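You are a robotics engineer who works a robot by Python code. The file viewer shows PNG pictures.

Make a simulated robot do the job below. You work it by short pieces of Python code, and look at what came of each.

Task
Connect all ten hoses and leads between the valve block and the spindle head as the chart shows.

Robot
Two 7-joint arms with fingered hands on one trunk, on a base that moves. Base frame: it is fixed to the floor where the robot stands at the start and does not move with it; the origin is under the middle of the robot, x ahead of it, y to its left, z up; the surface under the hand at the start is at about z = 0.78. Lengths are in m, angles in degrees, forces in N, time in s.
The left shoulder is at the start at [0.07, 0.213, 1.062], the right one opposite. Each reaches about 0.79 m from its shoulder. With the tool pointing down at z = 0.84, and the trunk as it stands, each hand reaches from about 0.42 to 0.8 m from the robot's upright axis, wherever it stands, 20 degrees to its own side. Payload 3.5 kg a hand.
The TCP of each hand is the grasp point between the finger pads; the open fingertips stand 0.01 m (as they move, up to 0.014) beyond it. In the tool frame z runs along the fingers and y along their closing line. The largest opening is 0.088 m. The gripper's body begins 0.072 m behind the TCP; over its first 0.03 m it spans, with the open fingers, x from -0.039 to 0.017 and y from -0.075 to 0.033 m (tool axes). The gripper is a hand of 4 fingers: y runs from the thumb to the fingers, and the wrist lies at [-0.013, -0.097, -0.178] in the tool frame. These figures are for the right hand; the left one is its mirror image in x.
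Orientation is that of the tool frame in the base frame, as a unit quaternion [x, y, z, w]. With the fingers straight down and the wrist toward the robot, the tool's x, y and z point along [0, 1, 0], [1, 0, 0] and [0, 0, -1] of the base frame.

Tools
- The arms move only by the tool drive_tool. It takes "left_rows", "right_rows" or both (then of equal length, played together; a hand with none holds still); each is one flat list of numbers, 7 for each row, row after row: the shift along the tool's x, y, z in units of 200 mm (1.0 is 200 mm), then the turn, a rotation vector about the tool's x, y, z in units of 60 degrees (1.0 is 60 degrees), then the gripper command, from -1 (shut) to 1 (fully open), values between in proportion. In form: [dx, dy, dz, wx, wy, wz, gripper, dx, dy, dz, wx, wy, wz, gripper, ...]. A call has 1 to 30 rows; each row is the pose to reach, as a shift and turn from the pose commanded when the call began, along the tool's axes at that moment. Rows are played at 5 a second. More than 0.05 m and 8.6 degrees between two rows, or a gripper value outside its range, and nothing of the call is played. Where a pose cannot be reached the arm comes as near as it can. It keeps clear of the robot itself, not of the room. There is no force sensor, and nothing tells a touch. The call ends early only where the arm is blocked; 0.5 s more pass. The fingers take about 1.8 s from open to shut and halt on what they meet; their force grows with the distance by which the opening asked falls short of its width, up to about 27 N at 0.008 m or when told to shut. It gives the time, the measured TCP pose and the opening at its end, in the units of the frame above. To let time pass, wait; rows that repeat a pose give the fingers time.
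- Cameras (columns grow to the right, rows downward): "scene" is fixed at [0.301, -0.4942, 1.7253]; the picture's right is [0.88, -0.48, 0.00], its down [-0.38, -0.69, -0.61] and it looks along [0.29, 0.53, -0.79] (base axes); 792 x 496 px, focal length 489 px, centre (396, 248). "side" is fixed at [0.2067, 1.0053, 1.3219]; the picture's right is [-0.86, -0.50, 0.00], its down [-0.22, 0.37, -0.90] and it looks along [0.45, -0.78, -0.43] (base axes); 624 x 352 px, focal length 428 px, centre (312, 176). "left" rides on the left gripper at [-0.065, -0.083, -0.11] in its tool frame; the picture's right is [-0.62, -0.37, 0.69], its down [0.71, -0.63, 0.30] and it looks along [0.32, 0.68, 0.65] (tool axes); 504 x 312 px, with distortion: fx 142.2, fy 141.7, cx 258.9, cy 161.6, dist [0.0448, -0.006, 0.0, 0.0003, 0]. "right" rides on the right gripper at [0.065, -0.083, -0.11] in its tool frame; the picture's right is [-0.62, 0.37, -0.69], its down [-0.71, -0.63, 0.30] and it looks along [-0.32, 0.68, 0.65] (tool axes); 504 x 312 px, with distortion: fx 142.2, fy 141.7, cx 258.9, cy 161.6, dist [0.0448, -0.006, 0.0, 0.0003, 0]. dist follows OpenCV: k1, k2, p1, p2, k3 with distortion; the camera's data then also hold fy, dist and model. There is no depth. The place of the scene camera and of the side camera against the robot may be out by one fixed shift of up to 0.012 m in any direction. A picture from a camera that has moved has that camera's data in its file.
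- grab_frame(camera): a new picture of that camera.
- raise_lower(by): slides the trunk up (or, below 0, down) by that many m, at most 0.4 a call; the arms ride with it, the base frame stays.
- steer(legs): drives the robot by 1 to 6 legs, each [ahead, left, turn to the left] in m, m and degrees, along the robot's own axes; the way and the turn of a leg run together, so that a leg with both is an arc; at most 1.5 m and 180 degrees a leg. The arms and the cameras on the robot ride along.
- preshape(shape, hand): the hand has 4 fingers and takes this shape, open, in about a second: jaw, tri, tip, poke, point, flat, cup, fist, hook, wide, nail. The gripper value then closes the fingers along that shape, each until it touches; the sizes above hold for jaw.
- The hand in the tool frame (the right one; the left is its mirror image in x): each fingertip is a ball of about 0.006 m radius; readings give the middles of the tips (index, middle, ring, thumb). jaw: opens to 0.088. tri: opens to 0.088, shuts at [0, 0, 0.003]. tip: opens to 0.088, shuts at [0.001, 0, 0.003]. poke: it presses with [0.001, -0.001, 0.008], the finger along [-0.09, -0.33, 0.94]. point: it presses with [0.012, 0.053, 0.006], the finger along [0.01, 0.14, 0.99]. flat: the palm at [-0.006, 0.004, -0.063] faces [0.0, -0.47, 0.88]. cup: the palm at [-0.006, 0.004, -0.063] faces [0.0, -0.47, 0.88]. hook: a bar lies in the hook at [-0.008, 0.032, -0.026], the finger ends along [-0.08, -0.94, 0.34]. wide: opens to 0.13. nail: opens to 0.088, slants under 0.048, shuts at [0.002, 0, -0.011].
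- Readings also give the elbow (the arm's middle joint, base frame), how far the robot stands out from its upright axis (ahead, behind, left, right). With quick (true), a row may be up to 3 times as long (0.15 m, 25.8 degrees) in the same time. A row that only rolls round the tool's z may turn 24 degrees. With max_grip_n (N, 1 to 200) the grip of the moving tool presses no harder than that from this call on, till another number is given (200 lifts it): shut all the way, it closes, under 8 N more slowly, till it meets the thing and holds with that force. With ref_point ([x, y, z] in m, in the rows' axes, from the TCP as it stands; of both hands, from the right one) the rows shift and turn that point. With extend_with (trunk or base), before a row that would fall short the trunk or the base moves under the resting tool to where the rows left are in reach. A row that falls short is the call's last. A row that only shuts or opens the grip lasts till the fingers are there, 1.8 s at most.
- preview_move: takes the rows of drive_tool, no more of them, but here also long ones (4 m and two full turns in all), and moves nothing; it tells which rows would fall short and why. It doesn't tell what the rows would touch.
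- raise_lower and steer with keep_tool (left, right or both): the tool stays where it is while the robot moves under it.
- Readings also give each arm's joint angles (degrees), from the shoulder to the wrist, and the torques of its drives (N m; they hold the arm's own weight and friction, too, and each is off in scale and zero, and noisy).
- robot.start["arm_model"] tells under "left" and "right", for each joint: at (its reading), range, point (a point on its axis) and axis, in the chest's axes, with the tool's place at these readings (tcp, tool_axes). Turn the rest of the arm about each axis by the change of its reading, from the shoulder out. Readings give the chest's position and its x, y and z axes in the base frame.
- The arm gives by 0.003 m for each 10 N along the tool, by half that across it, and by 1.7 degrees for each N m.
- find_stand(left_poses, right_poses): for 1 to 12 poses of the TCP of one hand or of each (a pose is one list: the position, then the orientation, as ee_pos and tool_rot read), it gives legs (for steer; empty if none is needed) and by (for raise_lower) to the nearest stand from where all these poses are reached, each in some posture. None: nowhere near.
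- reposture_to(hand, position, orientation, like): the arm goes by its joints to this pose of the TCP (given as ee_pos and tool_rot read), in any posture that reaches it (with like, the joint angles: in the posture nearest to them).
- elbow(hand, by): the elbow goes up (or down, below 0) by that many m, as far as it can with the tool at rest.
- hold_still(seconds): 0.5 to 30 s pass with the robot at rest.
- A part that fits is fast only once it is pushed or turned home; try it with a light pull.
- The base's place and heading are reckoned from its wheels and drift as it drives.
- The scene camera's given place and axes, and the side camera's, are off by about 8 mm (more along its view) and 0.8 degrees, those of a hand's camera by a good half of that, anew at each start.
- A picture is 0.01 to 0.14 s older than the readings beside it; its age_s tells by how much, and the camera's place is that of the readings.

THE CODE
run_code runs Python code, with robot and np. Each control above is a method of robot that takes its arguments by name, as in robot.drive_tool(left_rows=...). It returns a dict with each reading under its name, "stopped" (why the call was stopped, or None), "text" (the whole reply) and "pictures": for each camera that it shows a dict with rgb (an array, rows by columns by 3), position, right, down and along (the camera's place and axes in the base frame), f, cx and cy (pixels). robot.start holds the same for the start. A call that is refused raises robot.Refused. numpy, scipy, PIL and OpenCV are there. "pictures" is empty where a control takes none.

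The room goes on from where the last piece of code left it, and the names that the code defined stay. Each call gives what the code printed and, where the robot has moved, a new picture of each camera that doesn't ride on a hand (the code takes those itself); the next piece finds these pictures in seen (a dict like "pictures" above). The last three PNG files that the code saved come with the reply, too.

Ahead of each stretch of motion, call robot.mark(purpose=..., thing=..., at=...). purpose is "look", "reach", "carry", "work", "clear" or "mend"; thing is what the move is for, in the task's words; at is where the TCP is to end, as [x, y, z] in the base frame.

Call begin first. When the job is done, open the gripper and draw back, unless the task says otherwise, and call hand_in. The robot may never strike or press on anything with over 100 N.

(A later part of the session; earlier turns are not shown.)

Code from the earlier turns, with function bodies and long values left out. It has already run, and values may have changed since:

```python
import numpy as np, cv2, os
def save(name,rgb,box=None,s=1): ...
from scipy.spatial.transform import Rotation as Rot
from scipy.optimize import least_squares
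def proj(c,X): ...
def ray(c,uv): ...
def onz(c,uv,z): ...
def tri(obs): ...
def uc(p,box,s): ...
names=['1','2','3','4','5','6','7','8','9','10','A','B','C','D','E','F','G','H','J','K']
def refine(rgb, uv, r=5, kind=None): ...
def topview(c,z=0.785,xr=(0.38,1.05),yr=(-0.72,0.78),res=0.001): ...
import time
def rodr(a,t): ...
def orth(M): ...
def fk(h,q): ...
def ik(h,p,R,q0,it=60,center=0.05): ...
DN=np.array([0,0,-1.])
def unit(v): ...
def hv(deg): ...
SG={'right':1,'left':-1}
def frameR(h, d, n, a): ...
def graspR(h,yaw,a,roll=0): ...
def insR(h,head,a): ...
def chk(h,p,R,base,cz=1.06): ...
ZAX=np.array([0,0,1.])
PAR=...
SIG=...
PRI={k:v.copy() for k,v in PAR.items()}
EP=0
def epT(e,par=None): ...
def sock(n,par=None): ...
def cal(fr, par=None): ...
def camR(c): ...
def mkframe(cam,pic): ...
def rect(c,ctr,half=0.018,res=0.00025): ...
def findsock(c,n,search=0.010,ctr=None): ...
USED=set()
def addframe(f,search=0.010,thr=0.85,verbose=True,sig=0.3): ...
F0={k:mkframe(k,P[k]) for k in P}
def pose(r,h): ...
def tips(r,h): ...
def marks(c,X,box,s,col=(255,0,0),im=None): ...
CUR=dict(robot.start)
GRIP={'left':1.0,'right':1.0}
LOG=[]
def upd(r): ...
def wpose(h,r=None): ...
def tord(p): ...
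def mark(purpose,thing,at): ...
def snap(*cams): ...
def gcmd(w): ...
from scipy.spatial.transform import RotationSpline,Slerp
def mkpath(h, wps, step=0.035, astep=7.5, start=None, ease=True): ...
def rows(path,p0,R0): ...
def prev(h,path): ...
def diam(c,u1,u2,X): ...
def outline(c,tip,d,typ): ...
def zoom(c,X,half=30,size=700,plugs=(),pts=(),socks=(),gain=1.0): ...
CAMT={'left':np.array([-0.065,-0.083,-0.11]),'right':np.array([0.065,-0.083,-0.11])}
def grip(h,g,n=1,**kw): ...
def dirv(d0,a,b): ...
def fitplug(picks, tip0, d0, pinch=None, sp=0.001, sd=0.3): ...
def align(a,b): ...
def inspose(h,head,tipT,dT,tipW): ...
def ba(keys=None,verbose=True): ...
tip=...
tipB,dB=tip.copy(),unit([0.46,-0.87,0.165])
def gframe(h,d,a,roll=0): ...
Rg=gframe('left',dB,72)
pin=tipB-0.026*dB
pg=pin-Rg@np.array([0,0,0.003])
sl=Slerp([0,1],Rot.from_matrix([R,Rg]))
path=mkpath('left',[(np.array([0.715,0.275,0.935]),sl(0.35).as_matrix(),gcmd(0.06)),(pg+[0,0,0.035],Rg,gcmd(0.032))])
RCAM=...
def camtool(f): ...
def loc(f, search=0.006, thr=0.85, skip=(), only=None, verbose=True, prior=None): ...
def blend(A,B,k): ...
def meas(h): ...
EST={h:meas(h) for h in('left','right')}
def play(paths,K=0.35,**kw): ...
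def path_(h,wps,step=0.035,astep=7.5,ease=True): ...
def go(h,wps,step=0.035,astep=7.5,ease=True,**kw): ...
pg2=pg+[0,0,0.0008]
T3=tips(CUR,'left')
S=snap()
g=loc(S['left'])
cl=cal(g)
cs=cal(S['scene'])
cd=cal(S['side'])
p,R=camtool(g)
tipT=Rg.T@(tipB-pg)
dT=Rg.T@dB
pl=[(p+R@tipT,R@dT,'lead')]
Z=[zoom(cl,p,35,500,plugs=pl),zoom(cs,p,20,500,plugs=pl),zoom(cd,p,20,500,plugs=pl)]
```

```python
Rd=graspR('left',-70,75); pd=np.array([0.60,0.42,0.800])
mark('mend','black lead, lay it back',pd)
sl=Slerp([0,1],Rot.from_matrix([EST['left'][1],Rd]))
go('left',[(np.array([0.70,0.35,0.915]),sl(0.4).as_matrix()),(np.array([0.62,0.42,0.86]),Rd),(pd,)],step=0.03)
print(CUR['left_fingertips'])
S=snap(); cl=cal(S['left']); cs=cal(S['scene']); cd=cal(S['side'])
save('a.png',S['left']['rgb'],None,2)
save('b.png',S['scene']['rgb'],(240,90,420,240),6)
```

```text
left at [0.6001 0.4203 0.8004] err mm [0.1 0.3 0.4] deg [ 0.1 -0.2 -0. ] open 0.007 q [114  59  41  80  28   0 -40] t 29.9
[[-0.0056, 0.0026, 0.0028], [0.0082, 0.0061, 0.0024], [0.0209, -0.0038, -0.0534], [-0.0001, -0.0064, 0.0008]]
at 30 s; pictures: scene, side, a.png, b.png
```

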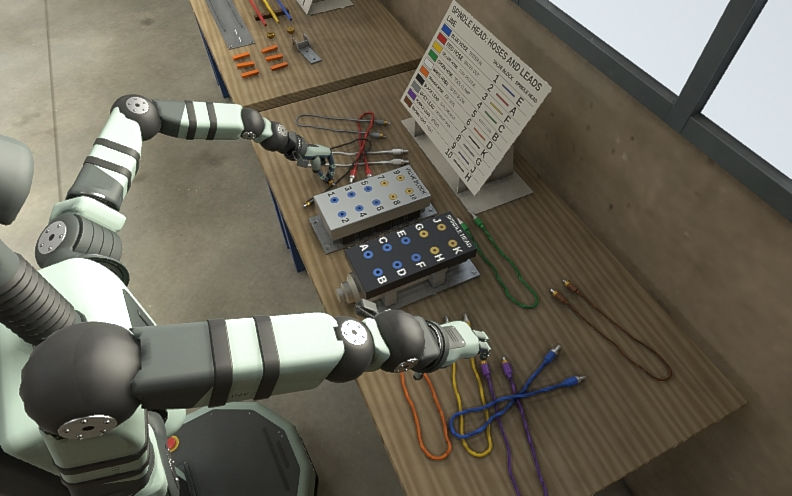

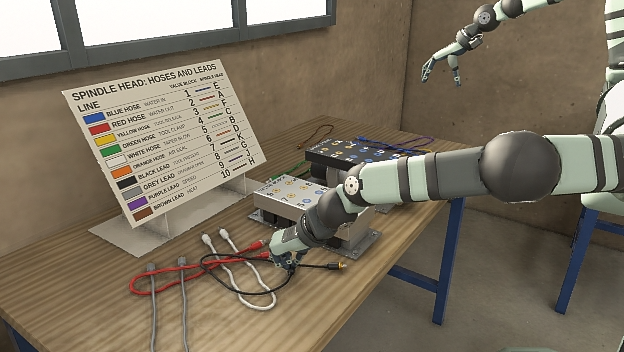

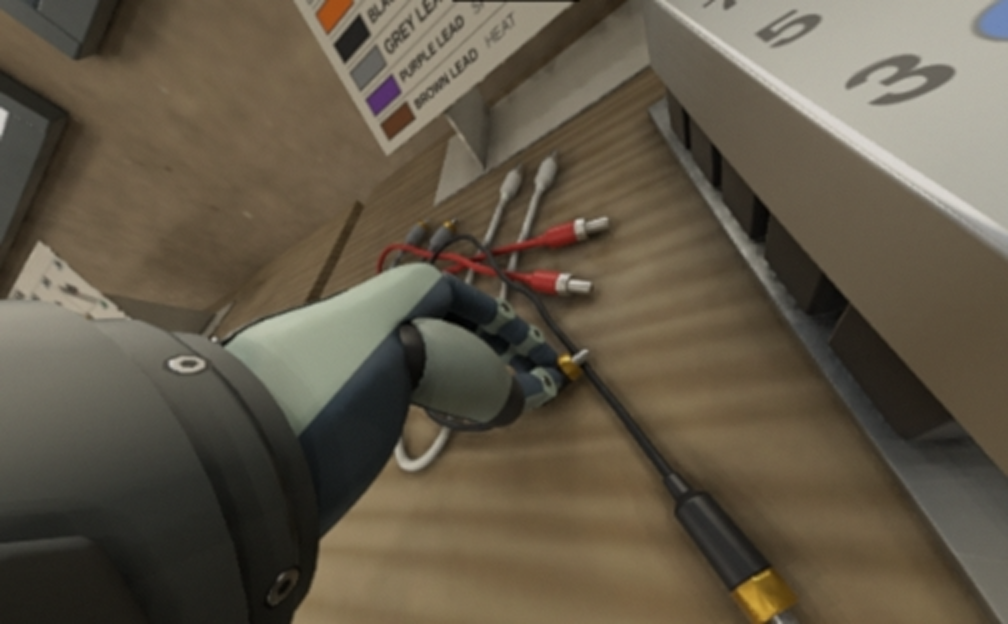

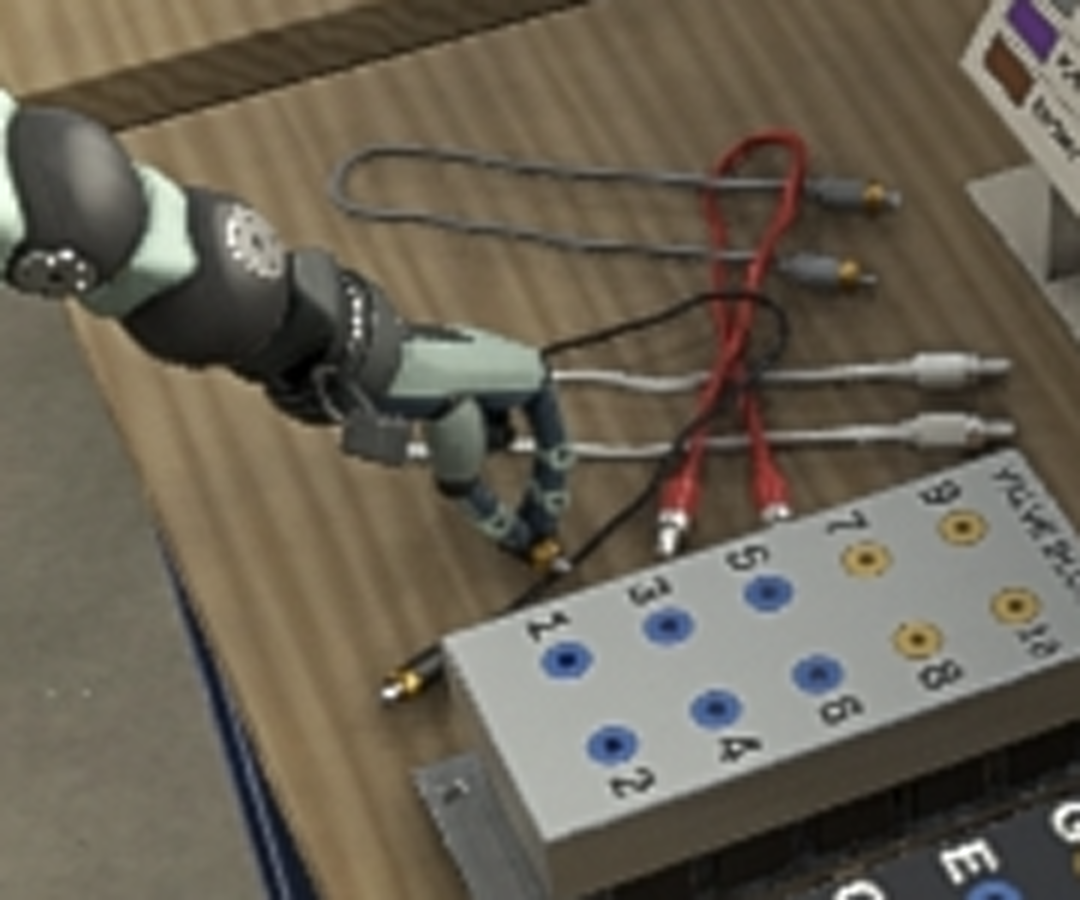

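```python
go('left',[(np.array([0.592,0.445,0.794]),)],step=0.015)
mark('clear','black lead',(0.53,0.40,0.98))
p=EST['left'][0]
go('left',[(p+[0,0,0.002],None,gcmd(0.032)),(p+[0,0,0.05],),(np.array([0.53,0.40,0.98]),graspR('left',-85,72))],step=0.04)
S=snap(); addframe(S['left'],0.006,sig=0.15); ba(verbose=False)
save('a.png',S['left']['rgb'],None,2)
# ---- collision model
def handpts(h,p,R,w=0.02):
    s=SG[h]; L=[((0.0075,w/2+.006,0.003),.007),((-0.0075,w/2+.006,0.003),.007),((0,-w/2-.006,0.003),.007),
       ((0.009,0.026+w/3,-0.012),.008),((0.011,0.034+w/4,-0.03),.008),((0.011,0.028,-0.048),.008),((0.008,0.02,-0.065),.012),((-0.028,0.02,-0.062),.011),((-0.022,0.025,-0.028),.008),((-0.022,0,-0.03),.008),
       ((0,-0.022-w/3,-0.012),.009),((0,-0.033-w/5,-0.035),.01),((0.002,-0.035,-0.06),.016),((0.003,-0.01,-0.085),.017),((0.003,-0.04,-0.10),.017),((-0.024,-0.01,-0.085),.015),
       ((-0.013,-0.06,-0.128),.037),((-0.013,-0.097,-0.178),.041),((0.045,-0.082,-0.122),.012),((0.069,-0.092,-0.119),.021)]
    return np.array([p+R@(np.array(x)*[s,1,1]) for x,_ in L]),np.array([r for _,r in L])
HN=['idx','mid','th','idx1','idx2','idx3','knI','knR','ringA','ringB','th1','th2','th3','palm1','palm2','palm3','flange','wrist','strut','cam','j5','fa1','fa2','fa3','elbow']
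def boxes():
    V,Sp=PAR['V'],PAR['S']
    return [('valve',np.r_[V[:2],0.82],V[3],np.array([0.13,0.06,V[2]-0.82])),('vplate',np.r_[V[:2],0.782],V[3],np.array([0.155,0.062,0.005])),
            ('spindle',np.r_[Sp[:2],0.838],Sp[3],np.array([0.13,0.06,Sp[2]-0.838])),('nose',np.r_[Sp[:2]+rodr(ZAX,Sp[3])[:2,0]*-0.16,0.835],Sp[3],np.array([0.04,0.036,0.036])),
            ('table',np.array([0.75,0.1,0.76]),V[3],np.array([0.33,0.62,0.021])),('chart',np.array([0.99,0.32,0.95]),V[3],np.array([0.10,0.22,0.2]))]
def clear(X,r,skip=(),hplug=0.07):
    out=[]
    for nm,c,yaw,hs in boxes():
        Y=np.abs((X-c)@rodr(ZAX,yaw))-hs; d=np.linalg.norm(np.maximum(Y,0),axis=1)+np.minimum(Y.max(1),0)-r
        out+=[(d[i],HN[i],nm) for i in range(len(d))]
    for n in USED:
        if n in skip: continue
        s=sock(n); z=np.clip(X[:,2],s[2],s[2]+hplug); d=np.linalg.norm(X-np.c_[np.tile(s[:2],(len(X),1)),z],axis=1)-r-np.where(z<s[2]+0.032,0.008,0.004)
        out+=[(d[i],HN[i],n) for i in range(len(d))]
    return sorted(out)
def armpts(h,q,base,cz):
    _,_,pts,_=fk(h,q); Rb=rodr(ZAX,np.radians(base[2])); W=pts@Rb.T+[base[0]+0.003,base[1],cz]
    return np.array([W[4]]+[W[4]+(W[3]-W[4])*t for t in (.25,.5,.75,1)]),np.array([.045,.04,.04,.042,.052])
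def full(h,p,R,base,cz,w=0.02,ign=3):
    q,e,m=chk(h,p,R,base,cz); X,r=handpts(h,p,R,w); X2,r2=armpts(h,q,base,cz)
    c=[x for x in clear(np.vstack([X,X2]),np.r_[r,r2]) if x[1] not in HN[:ign]]
    return q,e,m,c[0]
def inom(h,n,head,a=72):
    R=insR(h,head,a); return sock(n)+[0,0,0.017]-R@np.array([0,0,0.003]),R
t0=time.time()
for h,n,hs in [('right','J',(10,20,30,45)),('right','9',(5,12,20,28)),('right','10',(-12,-4,3)),('left','K',(-18,-28,-38)),('left','7',(5,-10,-30))]:
    for base,cz in [((0.12,0.13,0),1.06),((0.12,0.13,0),1.16),((0.18,0.1,0),1.16)]:
        out=[]
        for hd in hs:
            q,e,m,c=full(h,*inom(h,n,hd),base,cz); out.append('%d: %s %.3f %s/%s'%(hd,'m%d'%m if e<0.002 else 'X',c[0],c[1],c[2]))
        print(h,n,base,cz,out)
print(time.time()-t0)
```

```text
left at [0.5937 0.4425 0.7977] err mm [ 1.7 -2.5  3.7] deg [-0.2 -0.4 -0.1] open 0.0074 q [114  61  40  78  26  -3 -42] t 31.1
left at [0.5287 0.4003 0.9774] err mm [-1.3  0.3 -2.6] deg [ 0.1  0.1 -0. ] open 0.0301 q [147  69  44  91  56 -16 -54] t 34.6
left [('1', [-1.3, 0.9]), ('2', [-1.4, 1.0]), ('3', [-1.3, 0.5]), ('4', [-1.7, 0.9]), ('5', [-1.7, 0.4]), ('6', [-1.9, 0.8]), ('7', [-1.9, 0.3]), ('8', [-2.4, 0.8]), ('9', [-2.2, -0.0]), ('10', [-2.8, 0.5]), ('E', [-3.2, 2.6]), ('G', [-3.5, 2.5]), ('J', [-3.9, 2.4])]
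right J (0.12, 0.13, 0) 1.06 ['10: m29 0.005 idx1/spindle', '20: m27 0.005 idx1/spindle', '30: m26 0.005 idx1/spindle', '45: m27 0.005 idx1/spindle']
right J (0.12, 0.13, 0) 1.16 ['10: m21 0.005 idx1/spindle', '20: m20 0.005 idx1/spindle', '30: m21 0.005 idx1/spindle', '45: m24 0.005 idx1/spindle']
right J (0.18, 0.1, 0) 1.16 ['10: m7 0.005 idx1/spindle', '20: m8 0.005 idx1/spindle', '30: m10 0.005 idx1/spindle', '45: m14 0.005 idx1/spindle']
right 9 (0.12, 0.13, 0) 1.06 ['5: m20 0.005 idx1/valve', '12: m20 0.005 idx1/valve', '20: m20 0.005 idx1/valve', '28: m21 0.003 cam/spindle']
right 9 (0.12, 0.13, 0) 1.16 ['5: m15 0.005 idx1/valve', '12: m16 0.005 idx1/valve', '20: m16 0.005 idx1/valve', '28: m17 0.003 cam/spindle']
right 9 (0.18, 0.1, 0) 1.16 ['5: m13 0.005 idx1/valve', '12: m14 0.005 idx1/valve', '20: m16 0.005 idx1/valve', '28: m16 0.003 cam/spindle']
right 10 (0.12, 0.13, 0) 1.06 ['-12: m22 0.005 idx1/valve', '-4: m23 0.005 idx1/valve', '3: m23 -0.004 cam/spindle']
right 10 (0.12, 0.13, 0) 1.16 ['-12: m16 0.005 idx1/valve', '-4: m17 0.005 idx1/valve', '3: m18 -0.004 cam/spindle']
right 10 (0.18, 0.1, 0) 1.16 ['-12: m13 0.005 idx1/valve', '-4: m14 0.005 idx1/valve', '3: m16 -0.004 cam/spindle']
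left K (0.12, 0.13, 0) 1.06 ['-18: m26 0.005 idx1/spindle', '-28: m27 0.005 idx1/spindle', '-38: m28 0.005 idx1/spindle']
left K (0.12, 0.13, 0) 1.16 ['-18: m21 0.005 idx1/spindle', '-28: m22 0.005 idx1/spindle', '-38: m24 0.005 idx1/spindle']
left K (0.18, 0.1, 0) 1.16 ['-18: m19 0.005 idx1/spindle', '-28: m17 0.005 idx1/spindle', '-38: m17 0.005 idx1/spindle']
left 7 (0.12, 0.13, 0) 1.06 ['5: m15 0.005 idx1/valve', '-10: m12 0.005 idx1/valve', '-30: m16 0.005 idx1/valve']
left 7 (0.12, 0.13, 0) 1.16 ['5: m8 0.005 idx1/valve', '-10: m8 0.005 idx1/valve', '-30: m13 0.005 idx1/valve']
left 7 (0.18, 0.1, 0) 1.16 ['5: X 0.005 idx1/valve', '-10: X 0.005 idx1/valve', '-30: m2 0.005 idx1/valve']
4.04714298248291
at 35 s; pictures: scene, side, a.png
```

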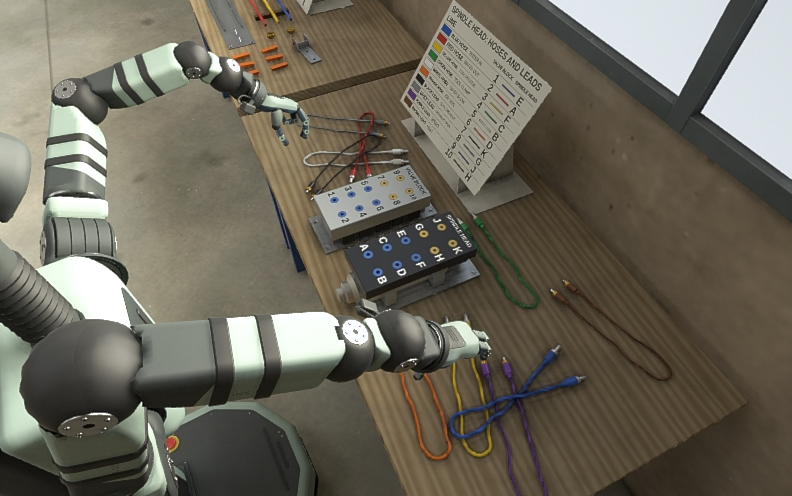

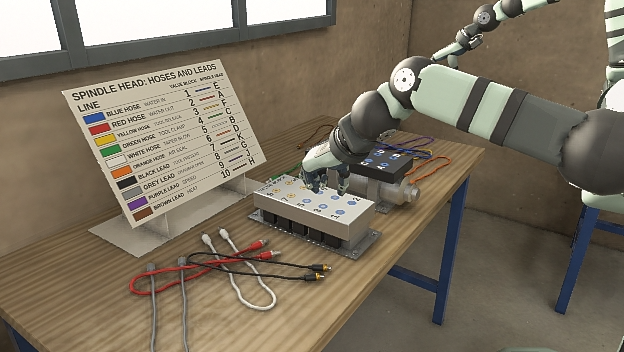

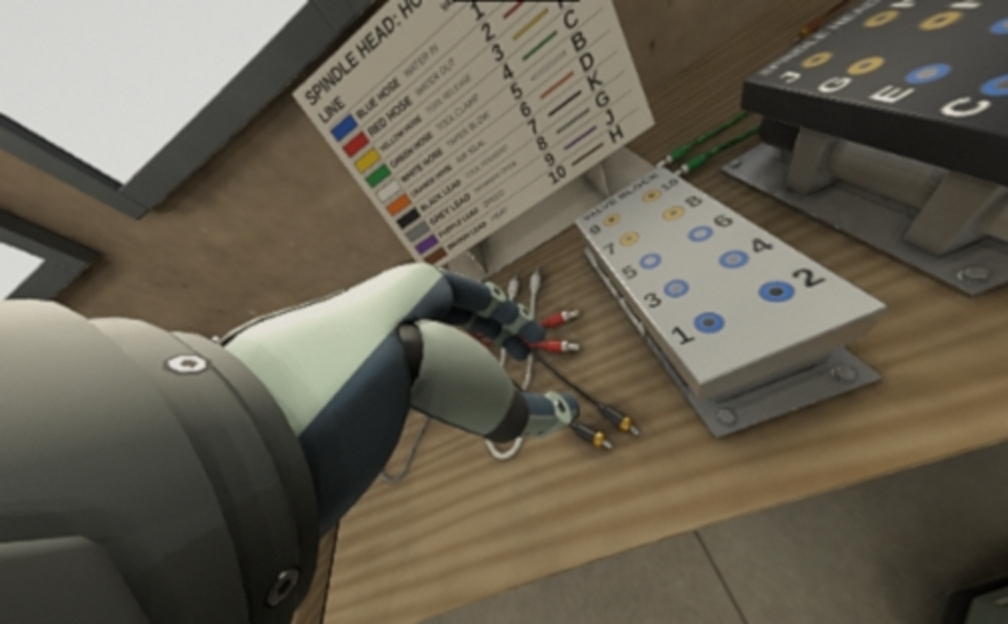

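```python
def newepoch():
    global EP
    prevv=PAR.get('ep%d'%EP,np.zeros(3)); EP+=1; k='ep%d'%EP
    PAR[k]=prevv.copy(); PRI[k]=prevv.copy(); SIG[k]=np.array([0.01,0.01,0.015])
def basepose():
    x,y,th=CUR['robot x, y, heading']; Re,te=epT(EP); c=np.array(CUR['chest position']); ax=Re@np.array(CUR['chest axes'][0]); c=Re@c+te
    return (c[0]-0.003,c[1],np.degrees(np.arctan2(ax[1],ax[0]))),c[2]
def drive(legs,**kw):
    r=upd(robot.steer(legs=legs,**kw)); newepoch(); print(CUR['robot x, y, heading'],CUR['chest position'],CUR['time_s'])
    for h in EST: EST[h]=meas(h)
    return r
mark('reach','purple lead',(0.66,-0.22,0.9))
drive([[0.12,0.125,0]])
r=upd(robot.preshape(shape='tri',hand='right')); GRIP['right']=1.0
S=snap()
addframe(S['left'],0.02,sig=0.15); addframe(S['right'],0.02,sig=0.15)
save('a.png',np.vstack([S['left']['rgb'],S['right']['rgb']]),None,2)
```

```text
[0.117, 0.1226, -0.2] [0.1211, 0.1262, 1.0628] 36.6
left [('7', [-0.5, -1.0]), ('9', [-0.5, -1.0]), ('10', [-0.8, -0.6])]
right [('E', [-1.0, -2.4]), ('F', [-1.1, -2.3]), ('G', [-0.9, -2.5]), ('H', [-1.0, -2.4]), ('J', [-0.7, -2.4]), ('K', [-0.8, -2.5])]
at 38 s; pictures: scene, side, a.png
```

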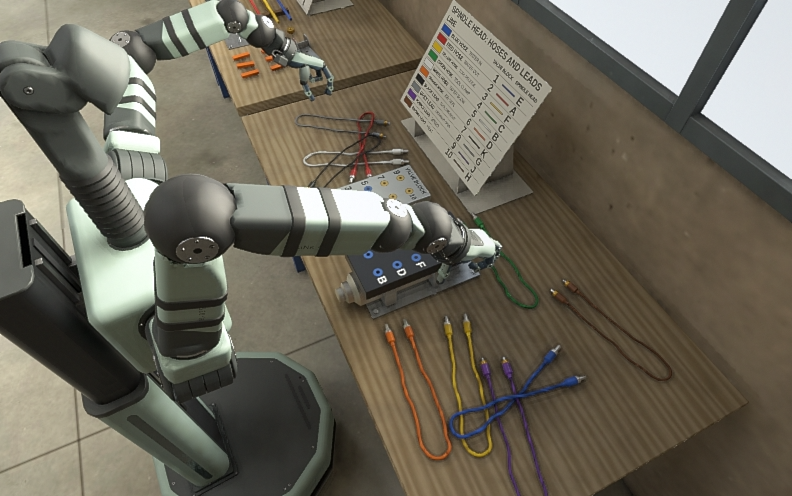

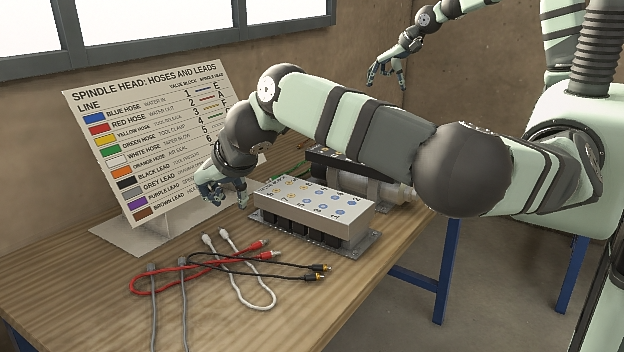

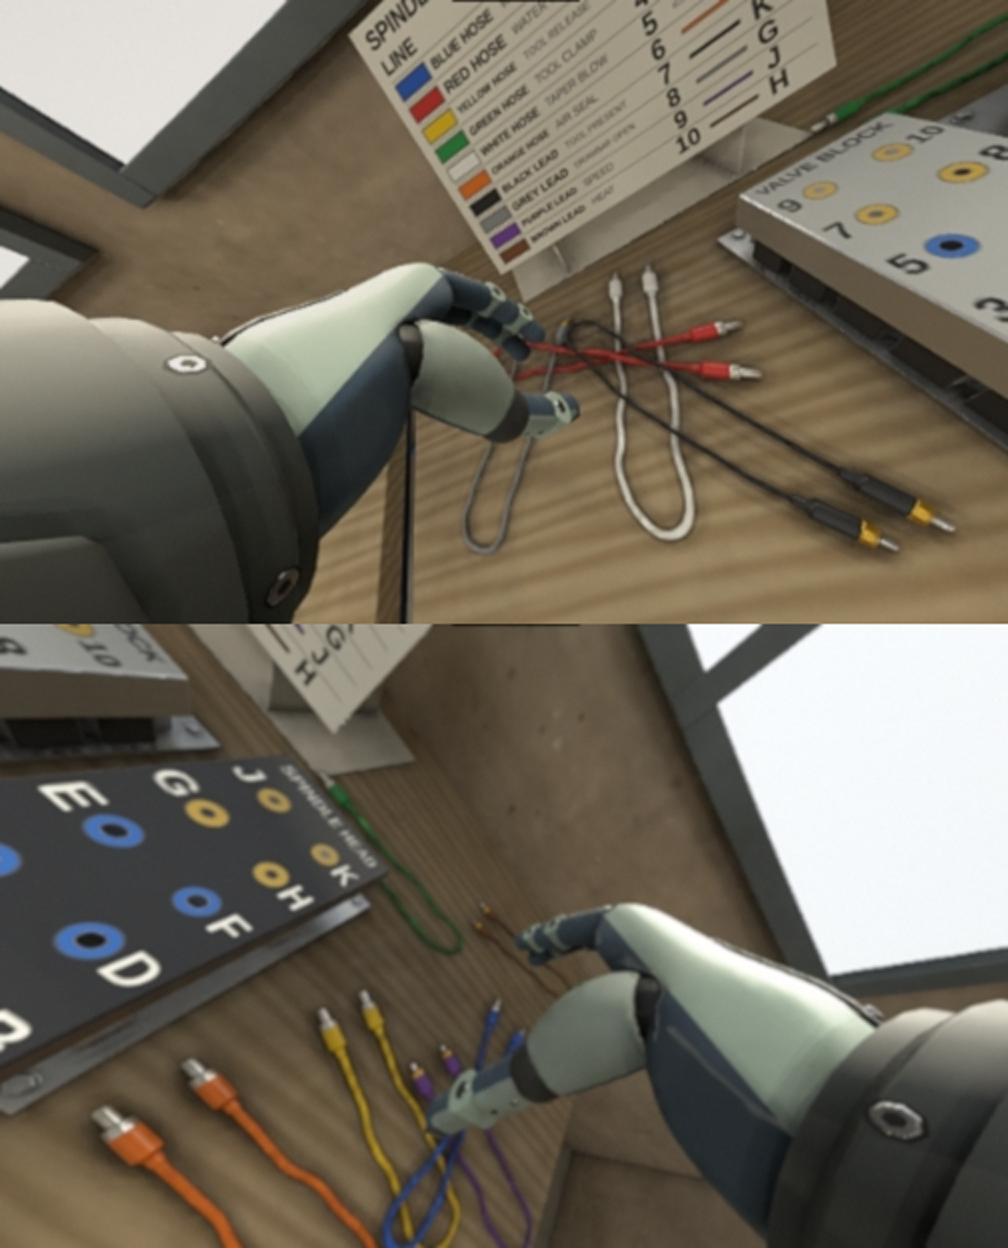

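```python
ba(verbose=False); print(PAR['ep1'],PAR['right'])
for h in EST: EST[h]=meas(h)
cs=cal(S['scene'])
print(onz(cs,[uc(p,(430,330),7) for p in [(375,225),(395,315),(516,192),(525,222),(548,305)]],0.7885))
Rg=graspR('right',72,72)
go('right',[(np.array([0.655,-0.25,0.88]),Rg,gcmd(0.030))])
S=snap('scene','right'); cs=cal(S['scene']); cr=cal(S['right'])
save('a.png',S['right']['rgb'],None,2)
save('b.png',np.hstack([zoom(cr,np.array([0.68,-0.28,0.79]),50,750,gain=1.4)[0],zoom(cal(LOG[-2]['scene']),np.array([0.675,-0.23,0.79]),25,750,gain=1.4)[0]]))
```

```text
[0.0007 0.0018 0.0016] [ 0.0046 -0.0028  0.004   0.      0.0001 -0.0031]
[[ 0.6591 -0.2136  0.7885]
 [ 0.648  -0.239   0.7885]
 [ 0.7013 -0.2255  0.7885]
 [ 0.6979 -0.2344  0.7885]
 [ 0.6882 -0.2582  0.7885]]
right at [ 0.6534 -0.2503  0.88  ] err mm [-1.6 -0.3 -0. ] deg [ 0.1  0.  -0.1] open 0.0308 q [148  29 -19 106 -13  -1  -8] t 40.3
at 40 s; pictures: scene, side, a.png, b.png
```

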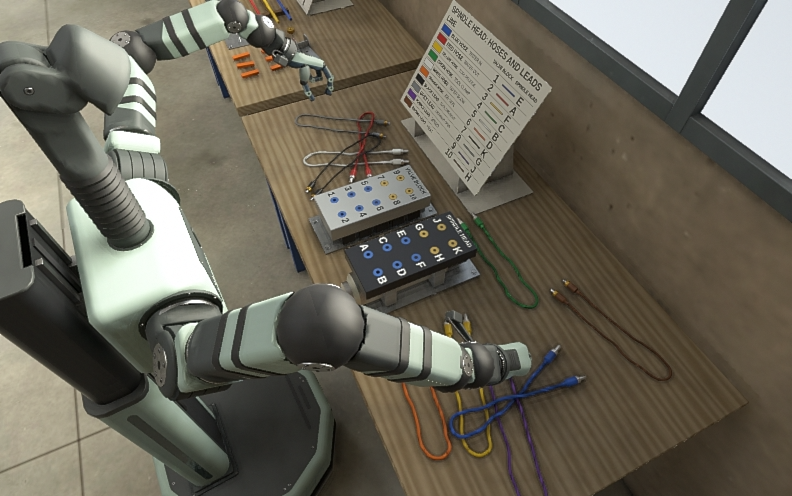

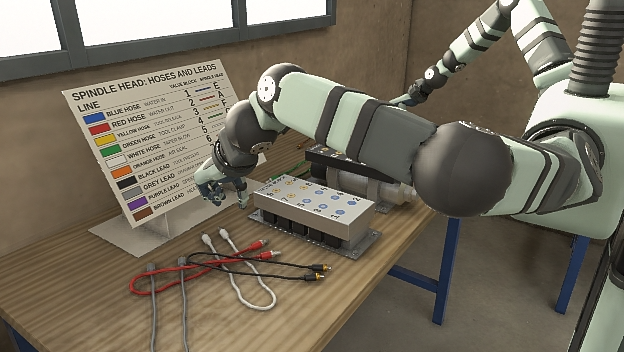

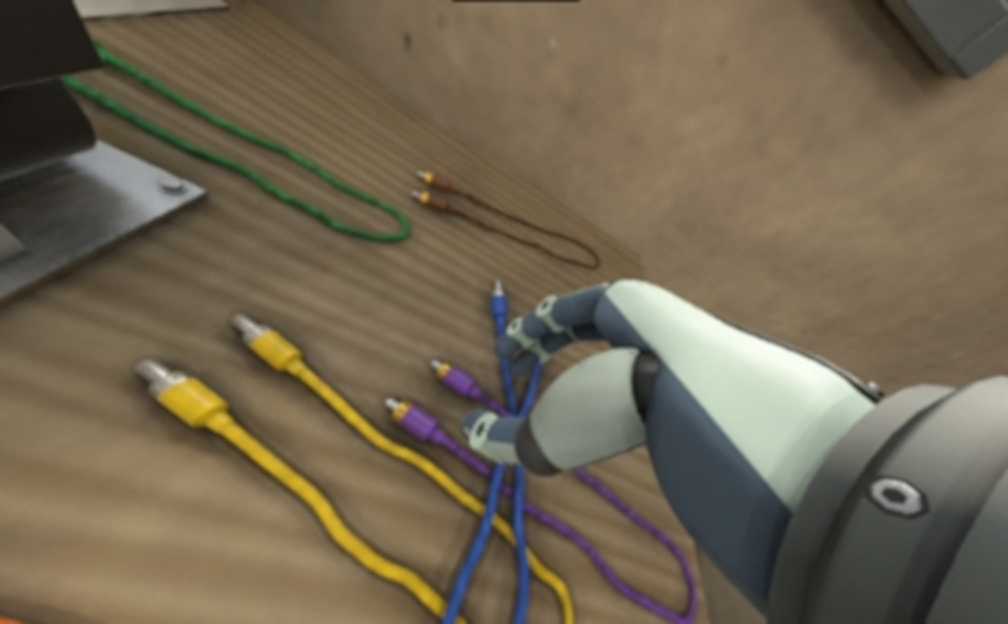

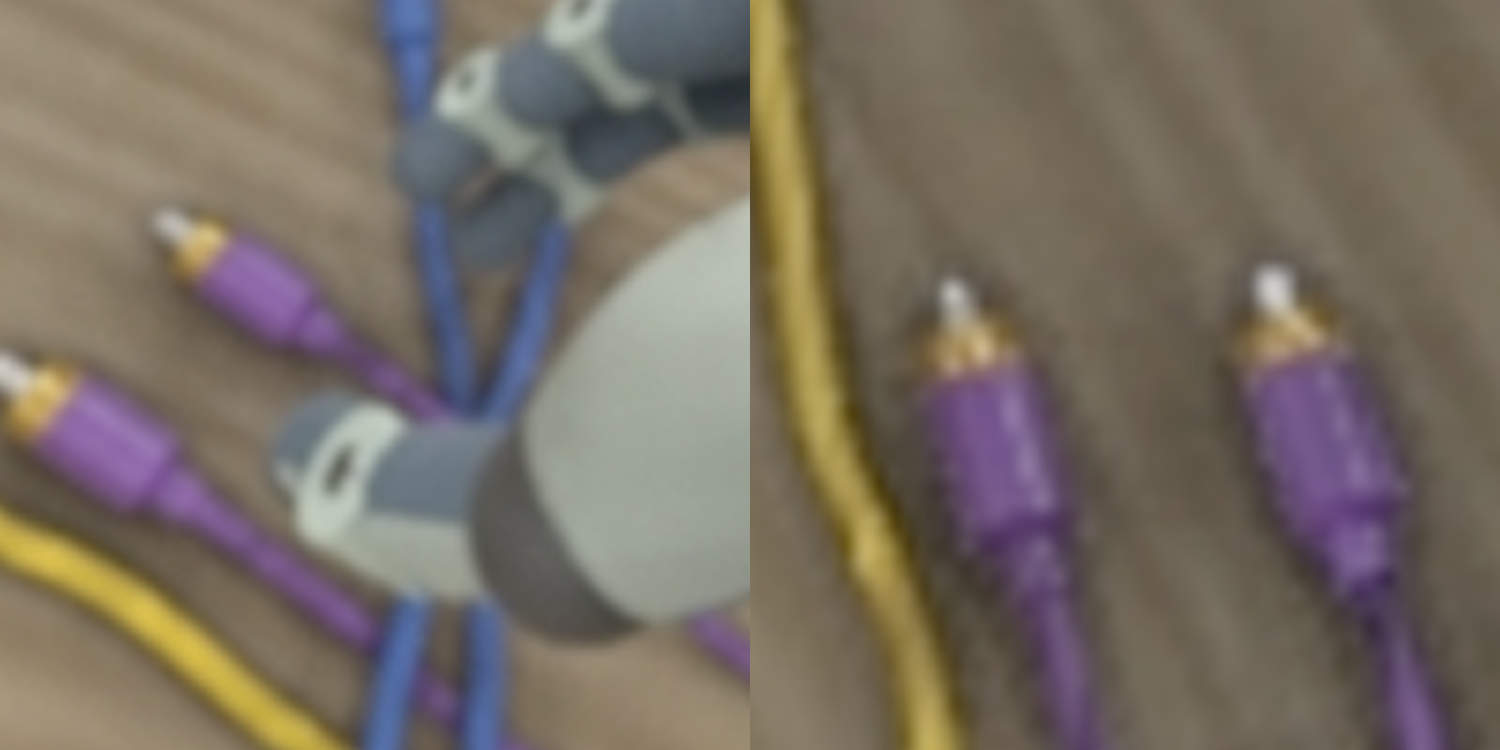

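```python
X=onz(cal(F0['scene']),uc((610,468),(430,330),7),0.793)[0]; print(X)
Z=[zoom(cr,X,16,500,gain=1.5)[0],zoom(cal(F0['right']),X,12,500,gain=1.6)[0],zoom(cal(LOG[-2]['right']),X,12,500,gain=1.6)[0]]
av=cal(LOG[-2]['scene']); av['rgb']=np.mean([l['scene']['rgb'].astype(float) for l in LOG[:-2] if 'scene' in l],0).astype(np.uint8)
Z2=[zoom(av,X,12,500,gain=1.6)[0],zoom(cal(F0['side']),X,14,500,gain=1.6)[0],zoom(av,np.array([0.63,-0.3,0.79]),22,500,gain=1.6)[0]]
save('a.png',np.vstack([np.hstack(Z),np.hstack(Z2)]))
```

```text
[ 0.6722 -0.3061  0.793 ]
at 40 s; pictures: a.png
```

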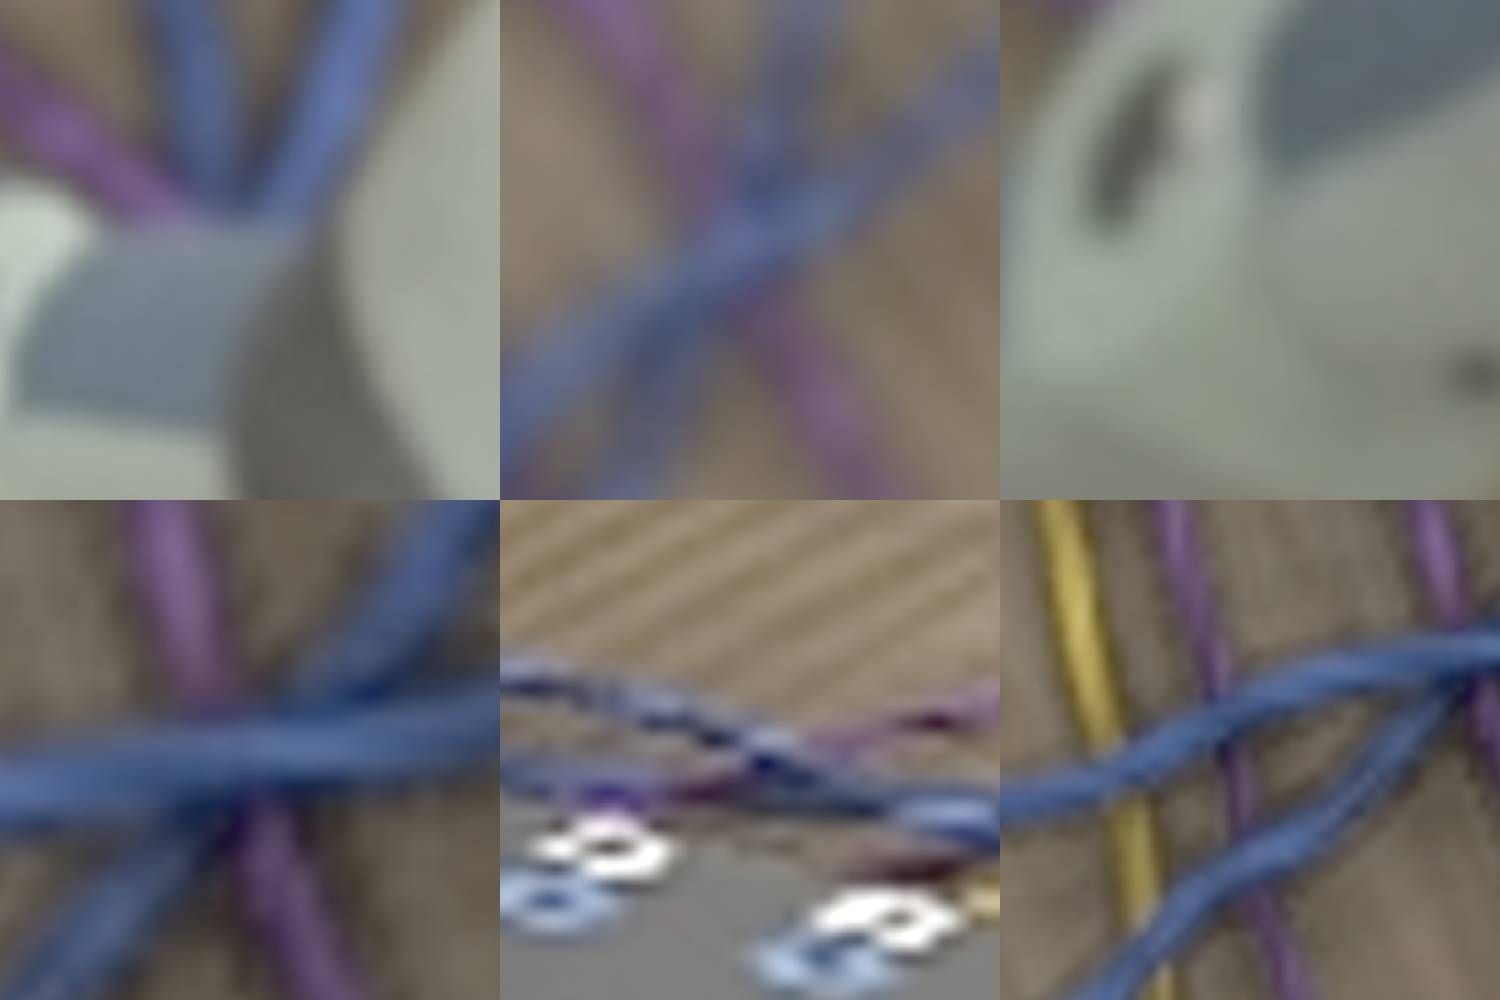

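```python
def curve3(c1,U1,c2,U2,zr=(0.775,0.83)):
    # points U1 in camera 1 against the polyline U2 in camera 2
    U2=np.array(U2); t=np.linspace(0,len(U2)-1,400); C=np.stack([np.interp(t,np.arange(len(U2)),U2[:,k]) for k in(0,1)],1); out=[]
    for u in U1:
        zs=np.linspace(*zr,221); X=np.array([onz(c1,u,z)[0] for z in zs]); D=np.linalg.norm(proj(c2,X)[:,None]-C[None],axis=2).min(1); i=D.argmin(); out.append(np.r_[X[i],D[i]])
    return np.array(out)
c0=cal(F0['scene']); r0=cal(F0['right'])
top=[uc(p,(430,330),7) for p in [(170,605),(215,580),(300,560),(385,535),(460,500),(610,465),(800,420)]]
print(curve3(c0,top,r0,[uc(p,(40,90),5) for p in [(745,590),(770,555),(820,520),(860,495),(895,455),(940,430),(990,385),(1030,358)]]))
print(curve3(c0,top[2:5],cr,[uc(p,(0,0),2) for p in [(448,622),(462,585),(480,545),(492,505),(499,465)]]))
low=[uc(p,(430,330),7) for p in [(230,748),(320,718),(400,660),(470,595),(560,520)]]
print(curve3(c0,low,r0,[uc(p,(40,90),5) for p in [(780,652),(820,628),(860,580),(885,530),(915,470)]]))
print('yellow',onz(c0,[uc(p,(430,330),7) for p in [(205,500),(215,600),(222,700),(370,480),(392,560),(405,650)]],0.785))
base,cz=basepose(); print(base,cz)
for p_,R_ in [((0.585,-0.28,0.795),graspR('right',5,90)),((0.53,-0.28,0.95),gframe('right',unit([1,0.1,-0.5]),90)),((0.56,-0.29,1.09),gframe('right',unit([1,0.2,-1]),90)),((0.77,-0.28,1.07),gframe('right',unit([0,1,-1]),90)),((0.78,-0.43,0.81),graspR('right',90,90))]:
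    q,e,m,c=full('right',np.array(p_),R_,base,cz); print(p_,np.degrees(q).round(),round(e,3),round(m),c)
```

```text
[[ 0.545  -0.2774  0.7913  0.0324]
 [ 0.5605 -0.277   0.7878  0.0544]
 [ 0.5839 -0.2839  0.7878  0.0446]
 [ 0.6065 -0.2908  0.7933  0.0508]
 [ 0.6307 -0.2928  0.7923  0.0494]
 [ 0.6727 -0.3054  0.793   0.0232]
 [ 0.7336 -0.3187  0.779   0.0043]]
[[ 0.5825 -0.2849  0.7925  0.0641]
 [ 0.6065 -0.2909  0.7935  0.0666]
 [ 0.6304 -0.293   0.793   0.0416]]
[[ 0.5399 -0.3154  0.7838  0.0287]
 [ 0.565  -0.3211  0.7853  0.0531]
 [ 0.5924 -0.3192  0.7863  0.0099]
 [ 0.6193 -0.3143  0.7865  0.0583]
 [ 0.655  -0.309   0.7828  2.5632]]
yellow [[ 0.5713 -0.2564  0.785 ]
 [ 0.5582 -0.2809  0.785 ]
 [ 0.5448 -0.3042  0.785 ]
 [ 0.6147 -0.2743  0.785 ]
 [ 0.6069 -0.2957  0.785 ]
 [ 0.5955 -0.3175  0.785 ]]
(np.float64(0.1196405312795193), np.float64(0.12511261753445832), np.float64(0.05850231621564878)) 1.0643
(0.585, -0.28, 0.795) [128.  12.   1. 105.  44.  -8.  63.] 0.0 35 (np.float64(0.017000000000000043), 'th1', 'table')
(0.53, -0.28, 0.95) [142.  -2.  -8.  99.  55. -45.  30.] 0.0 21 (np.float64(0.16773485032957827), 'idx1', 'table')
(0.56, -0.29, 1.09) [125. -18. -46.  68.  56. -79. -15.] 0.0 5 (np.float64(0.25503565209671164), 'cam', 'spindle')
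(0.77, -0.28, 1.07) [140.   2.  -5.  70.  32. -19. -45.] 0.0 25 (np.float64(0.2225955094077198), 'cam', 'spindle')
(0.78, -0.43, 0.81) [ 92.  41.  25.  22.   1. -42. -47.] 0.022 20 (np.float64(0.03200000000000005), 'th1', 'table')
at 40 s; pictures: none, as the robot has not moved
```

```python
Rg=graspR('right',-15,90); pin=np.array([0.584,-0.2845,0.7895]); pg=pin-Rg@np.array([0,0,0.003])
mark('reach','blue hose (lies across the purple lead)',pg)
go('right',[(pg+[0.01,0.005,0.06],Rg,gcmd(0.022)),(pg+[0,0,0.025],)])
S=snap('scene','right'); cs=cal(S['scene']); cr=cal(S['right'])
T3=tips(CUR,'right'); Re,te=epT(EP); T3=T3@Re.T+te
strand=[np.array(v) for v in [(0.5605,-0.277,0.791),(0.584,-0.2845,0.792),(0.6065,-0.2908,0.7933),(0.6307,-0.2928,0.7923)]]
save('a.png',S['right']['rgb'],None,2)
save('b.png',np.hstack([zoom(cr,pin,50,700,pts=list(T3)+strand,gain=1.3)[0],zoom(cs,pin,30,700,pts=list(T3)+strand,gain=1.3)[0]]))
```

```text
right at [ 0.5839 -0.2831  0.8181] err mm [-0.1  1.4  0.6] deg [ 0.1 -0.1  0.1] open 0.0233 q [128   5  -5  98  41 -28  77] t 43.7
at 44 s; pictures: scene, side, a.png, b.png
```

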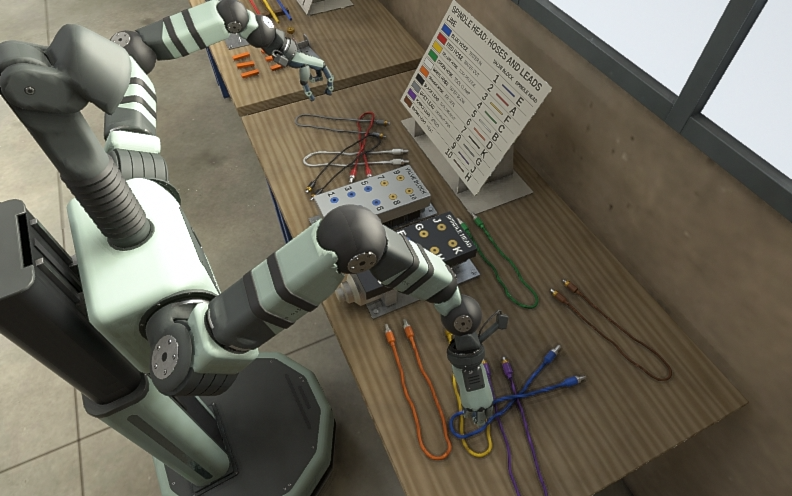

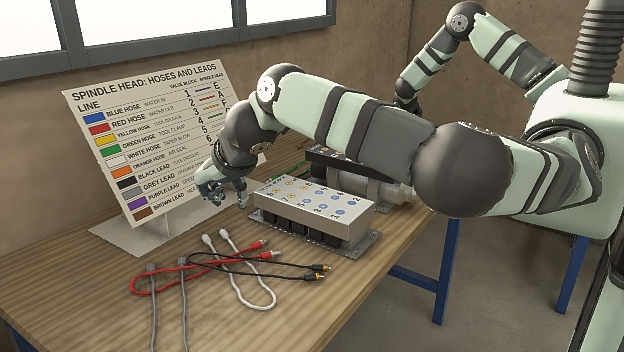

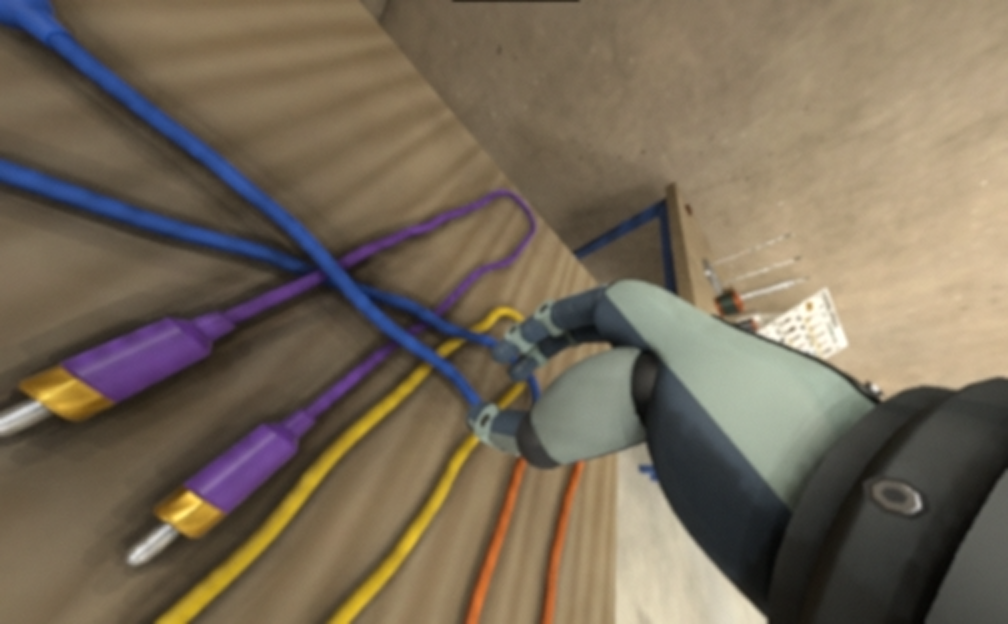

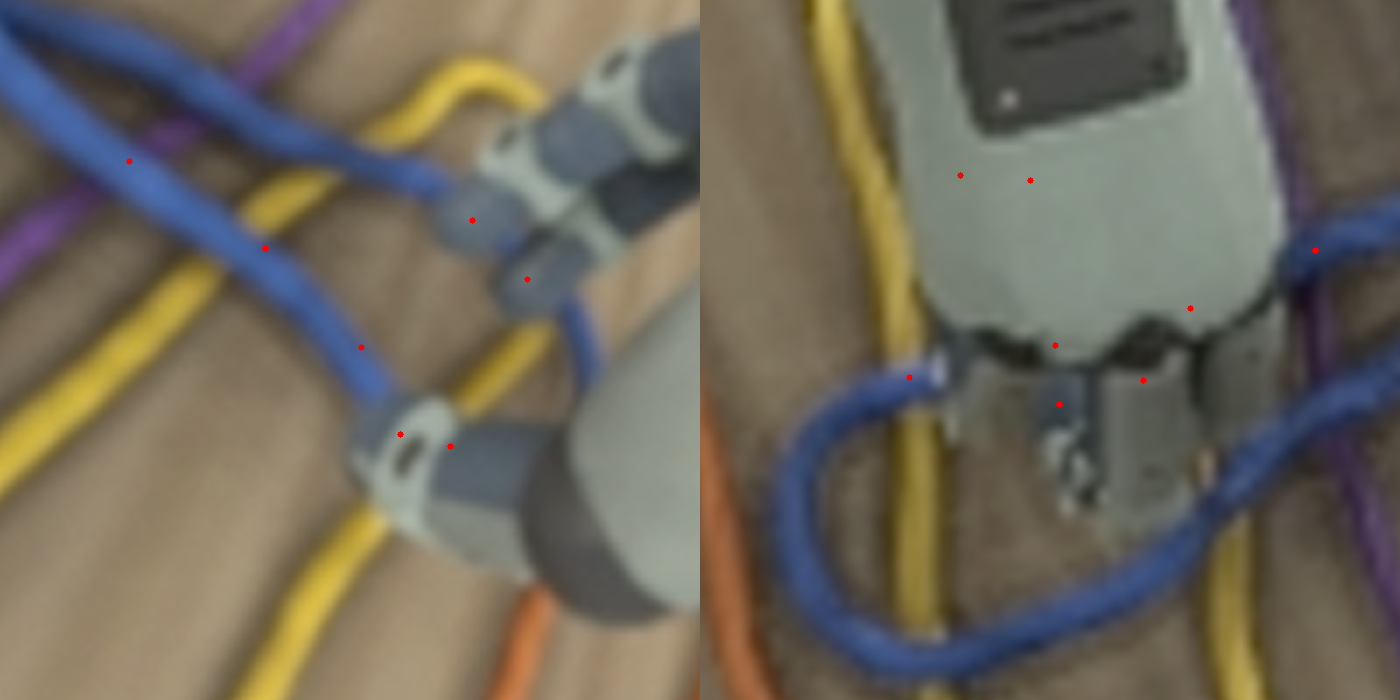

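```python
go('right',[(pg,)],step=0.014,K=0.2)
grip('right',-1,max_grip_n=8)
mark('carry','blue hose, out of the weave',(0.54,-0.28,0.90))
go('right',[(pg+[-0.004,0,0.03],),(np.array([0.54,-0.278,0.90]),gframe('right',unit(hv(-5)+[0,0,-0.35]),90))],step=0.025)
print(CUR['right_fingertips'])
S=snap('scene','right')
save('a.png',S['right']['rgb'],None,2)
save('b.png',S['scene']['rgb'],(380,290,620,496),5)
```

```text
right at [ 0.5835 -0.2864  0.7917] err mm [-0.5 -1.9 -0.8] deg [ 0.  -0.1  0.1] open 0.0233 q [124   6  -5  97  41 -26  79] t 45.5
right open 0.0 tips [[0.008, 0.0041, 0.0041], [-0.0003, -0.0117, 0.0045]] t 47.0
right at [ 0.539  -0.2797  0.8997] err mm [-1.  -1.7 -0.3] deg [ 0.2 -0.1 -0.4] open 0.0 q [137  -2 -12 100  42 -45  51] t 49.0
[[0.0085, 0.0031, 0.0034], [-0.0065, 0.0048, 0.0051], [-0.0204, -0.0038, -0.0552], [0.0, -0.0105, 0.004]]
at 49 s; pictures: scene, side, a.png, b.png
```

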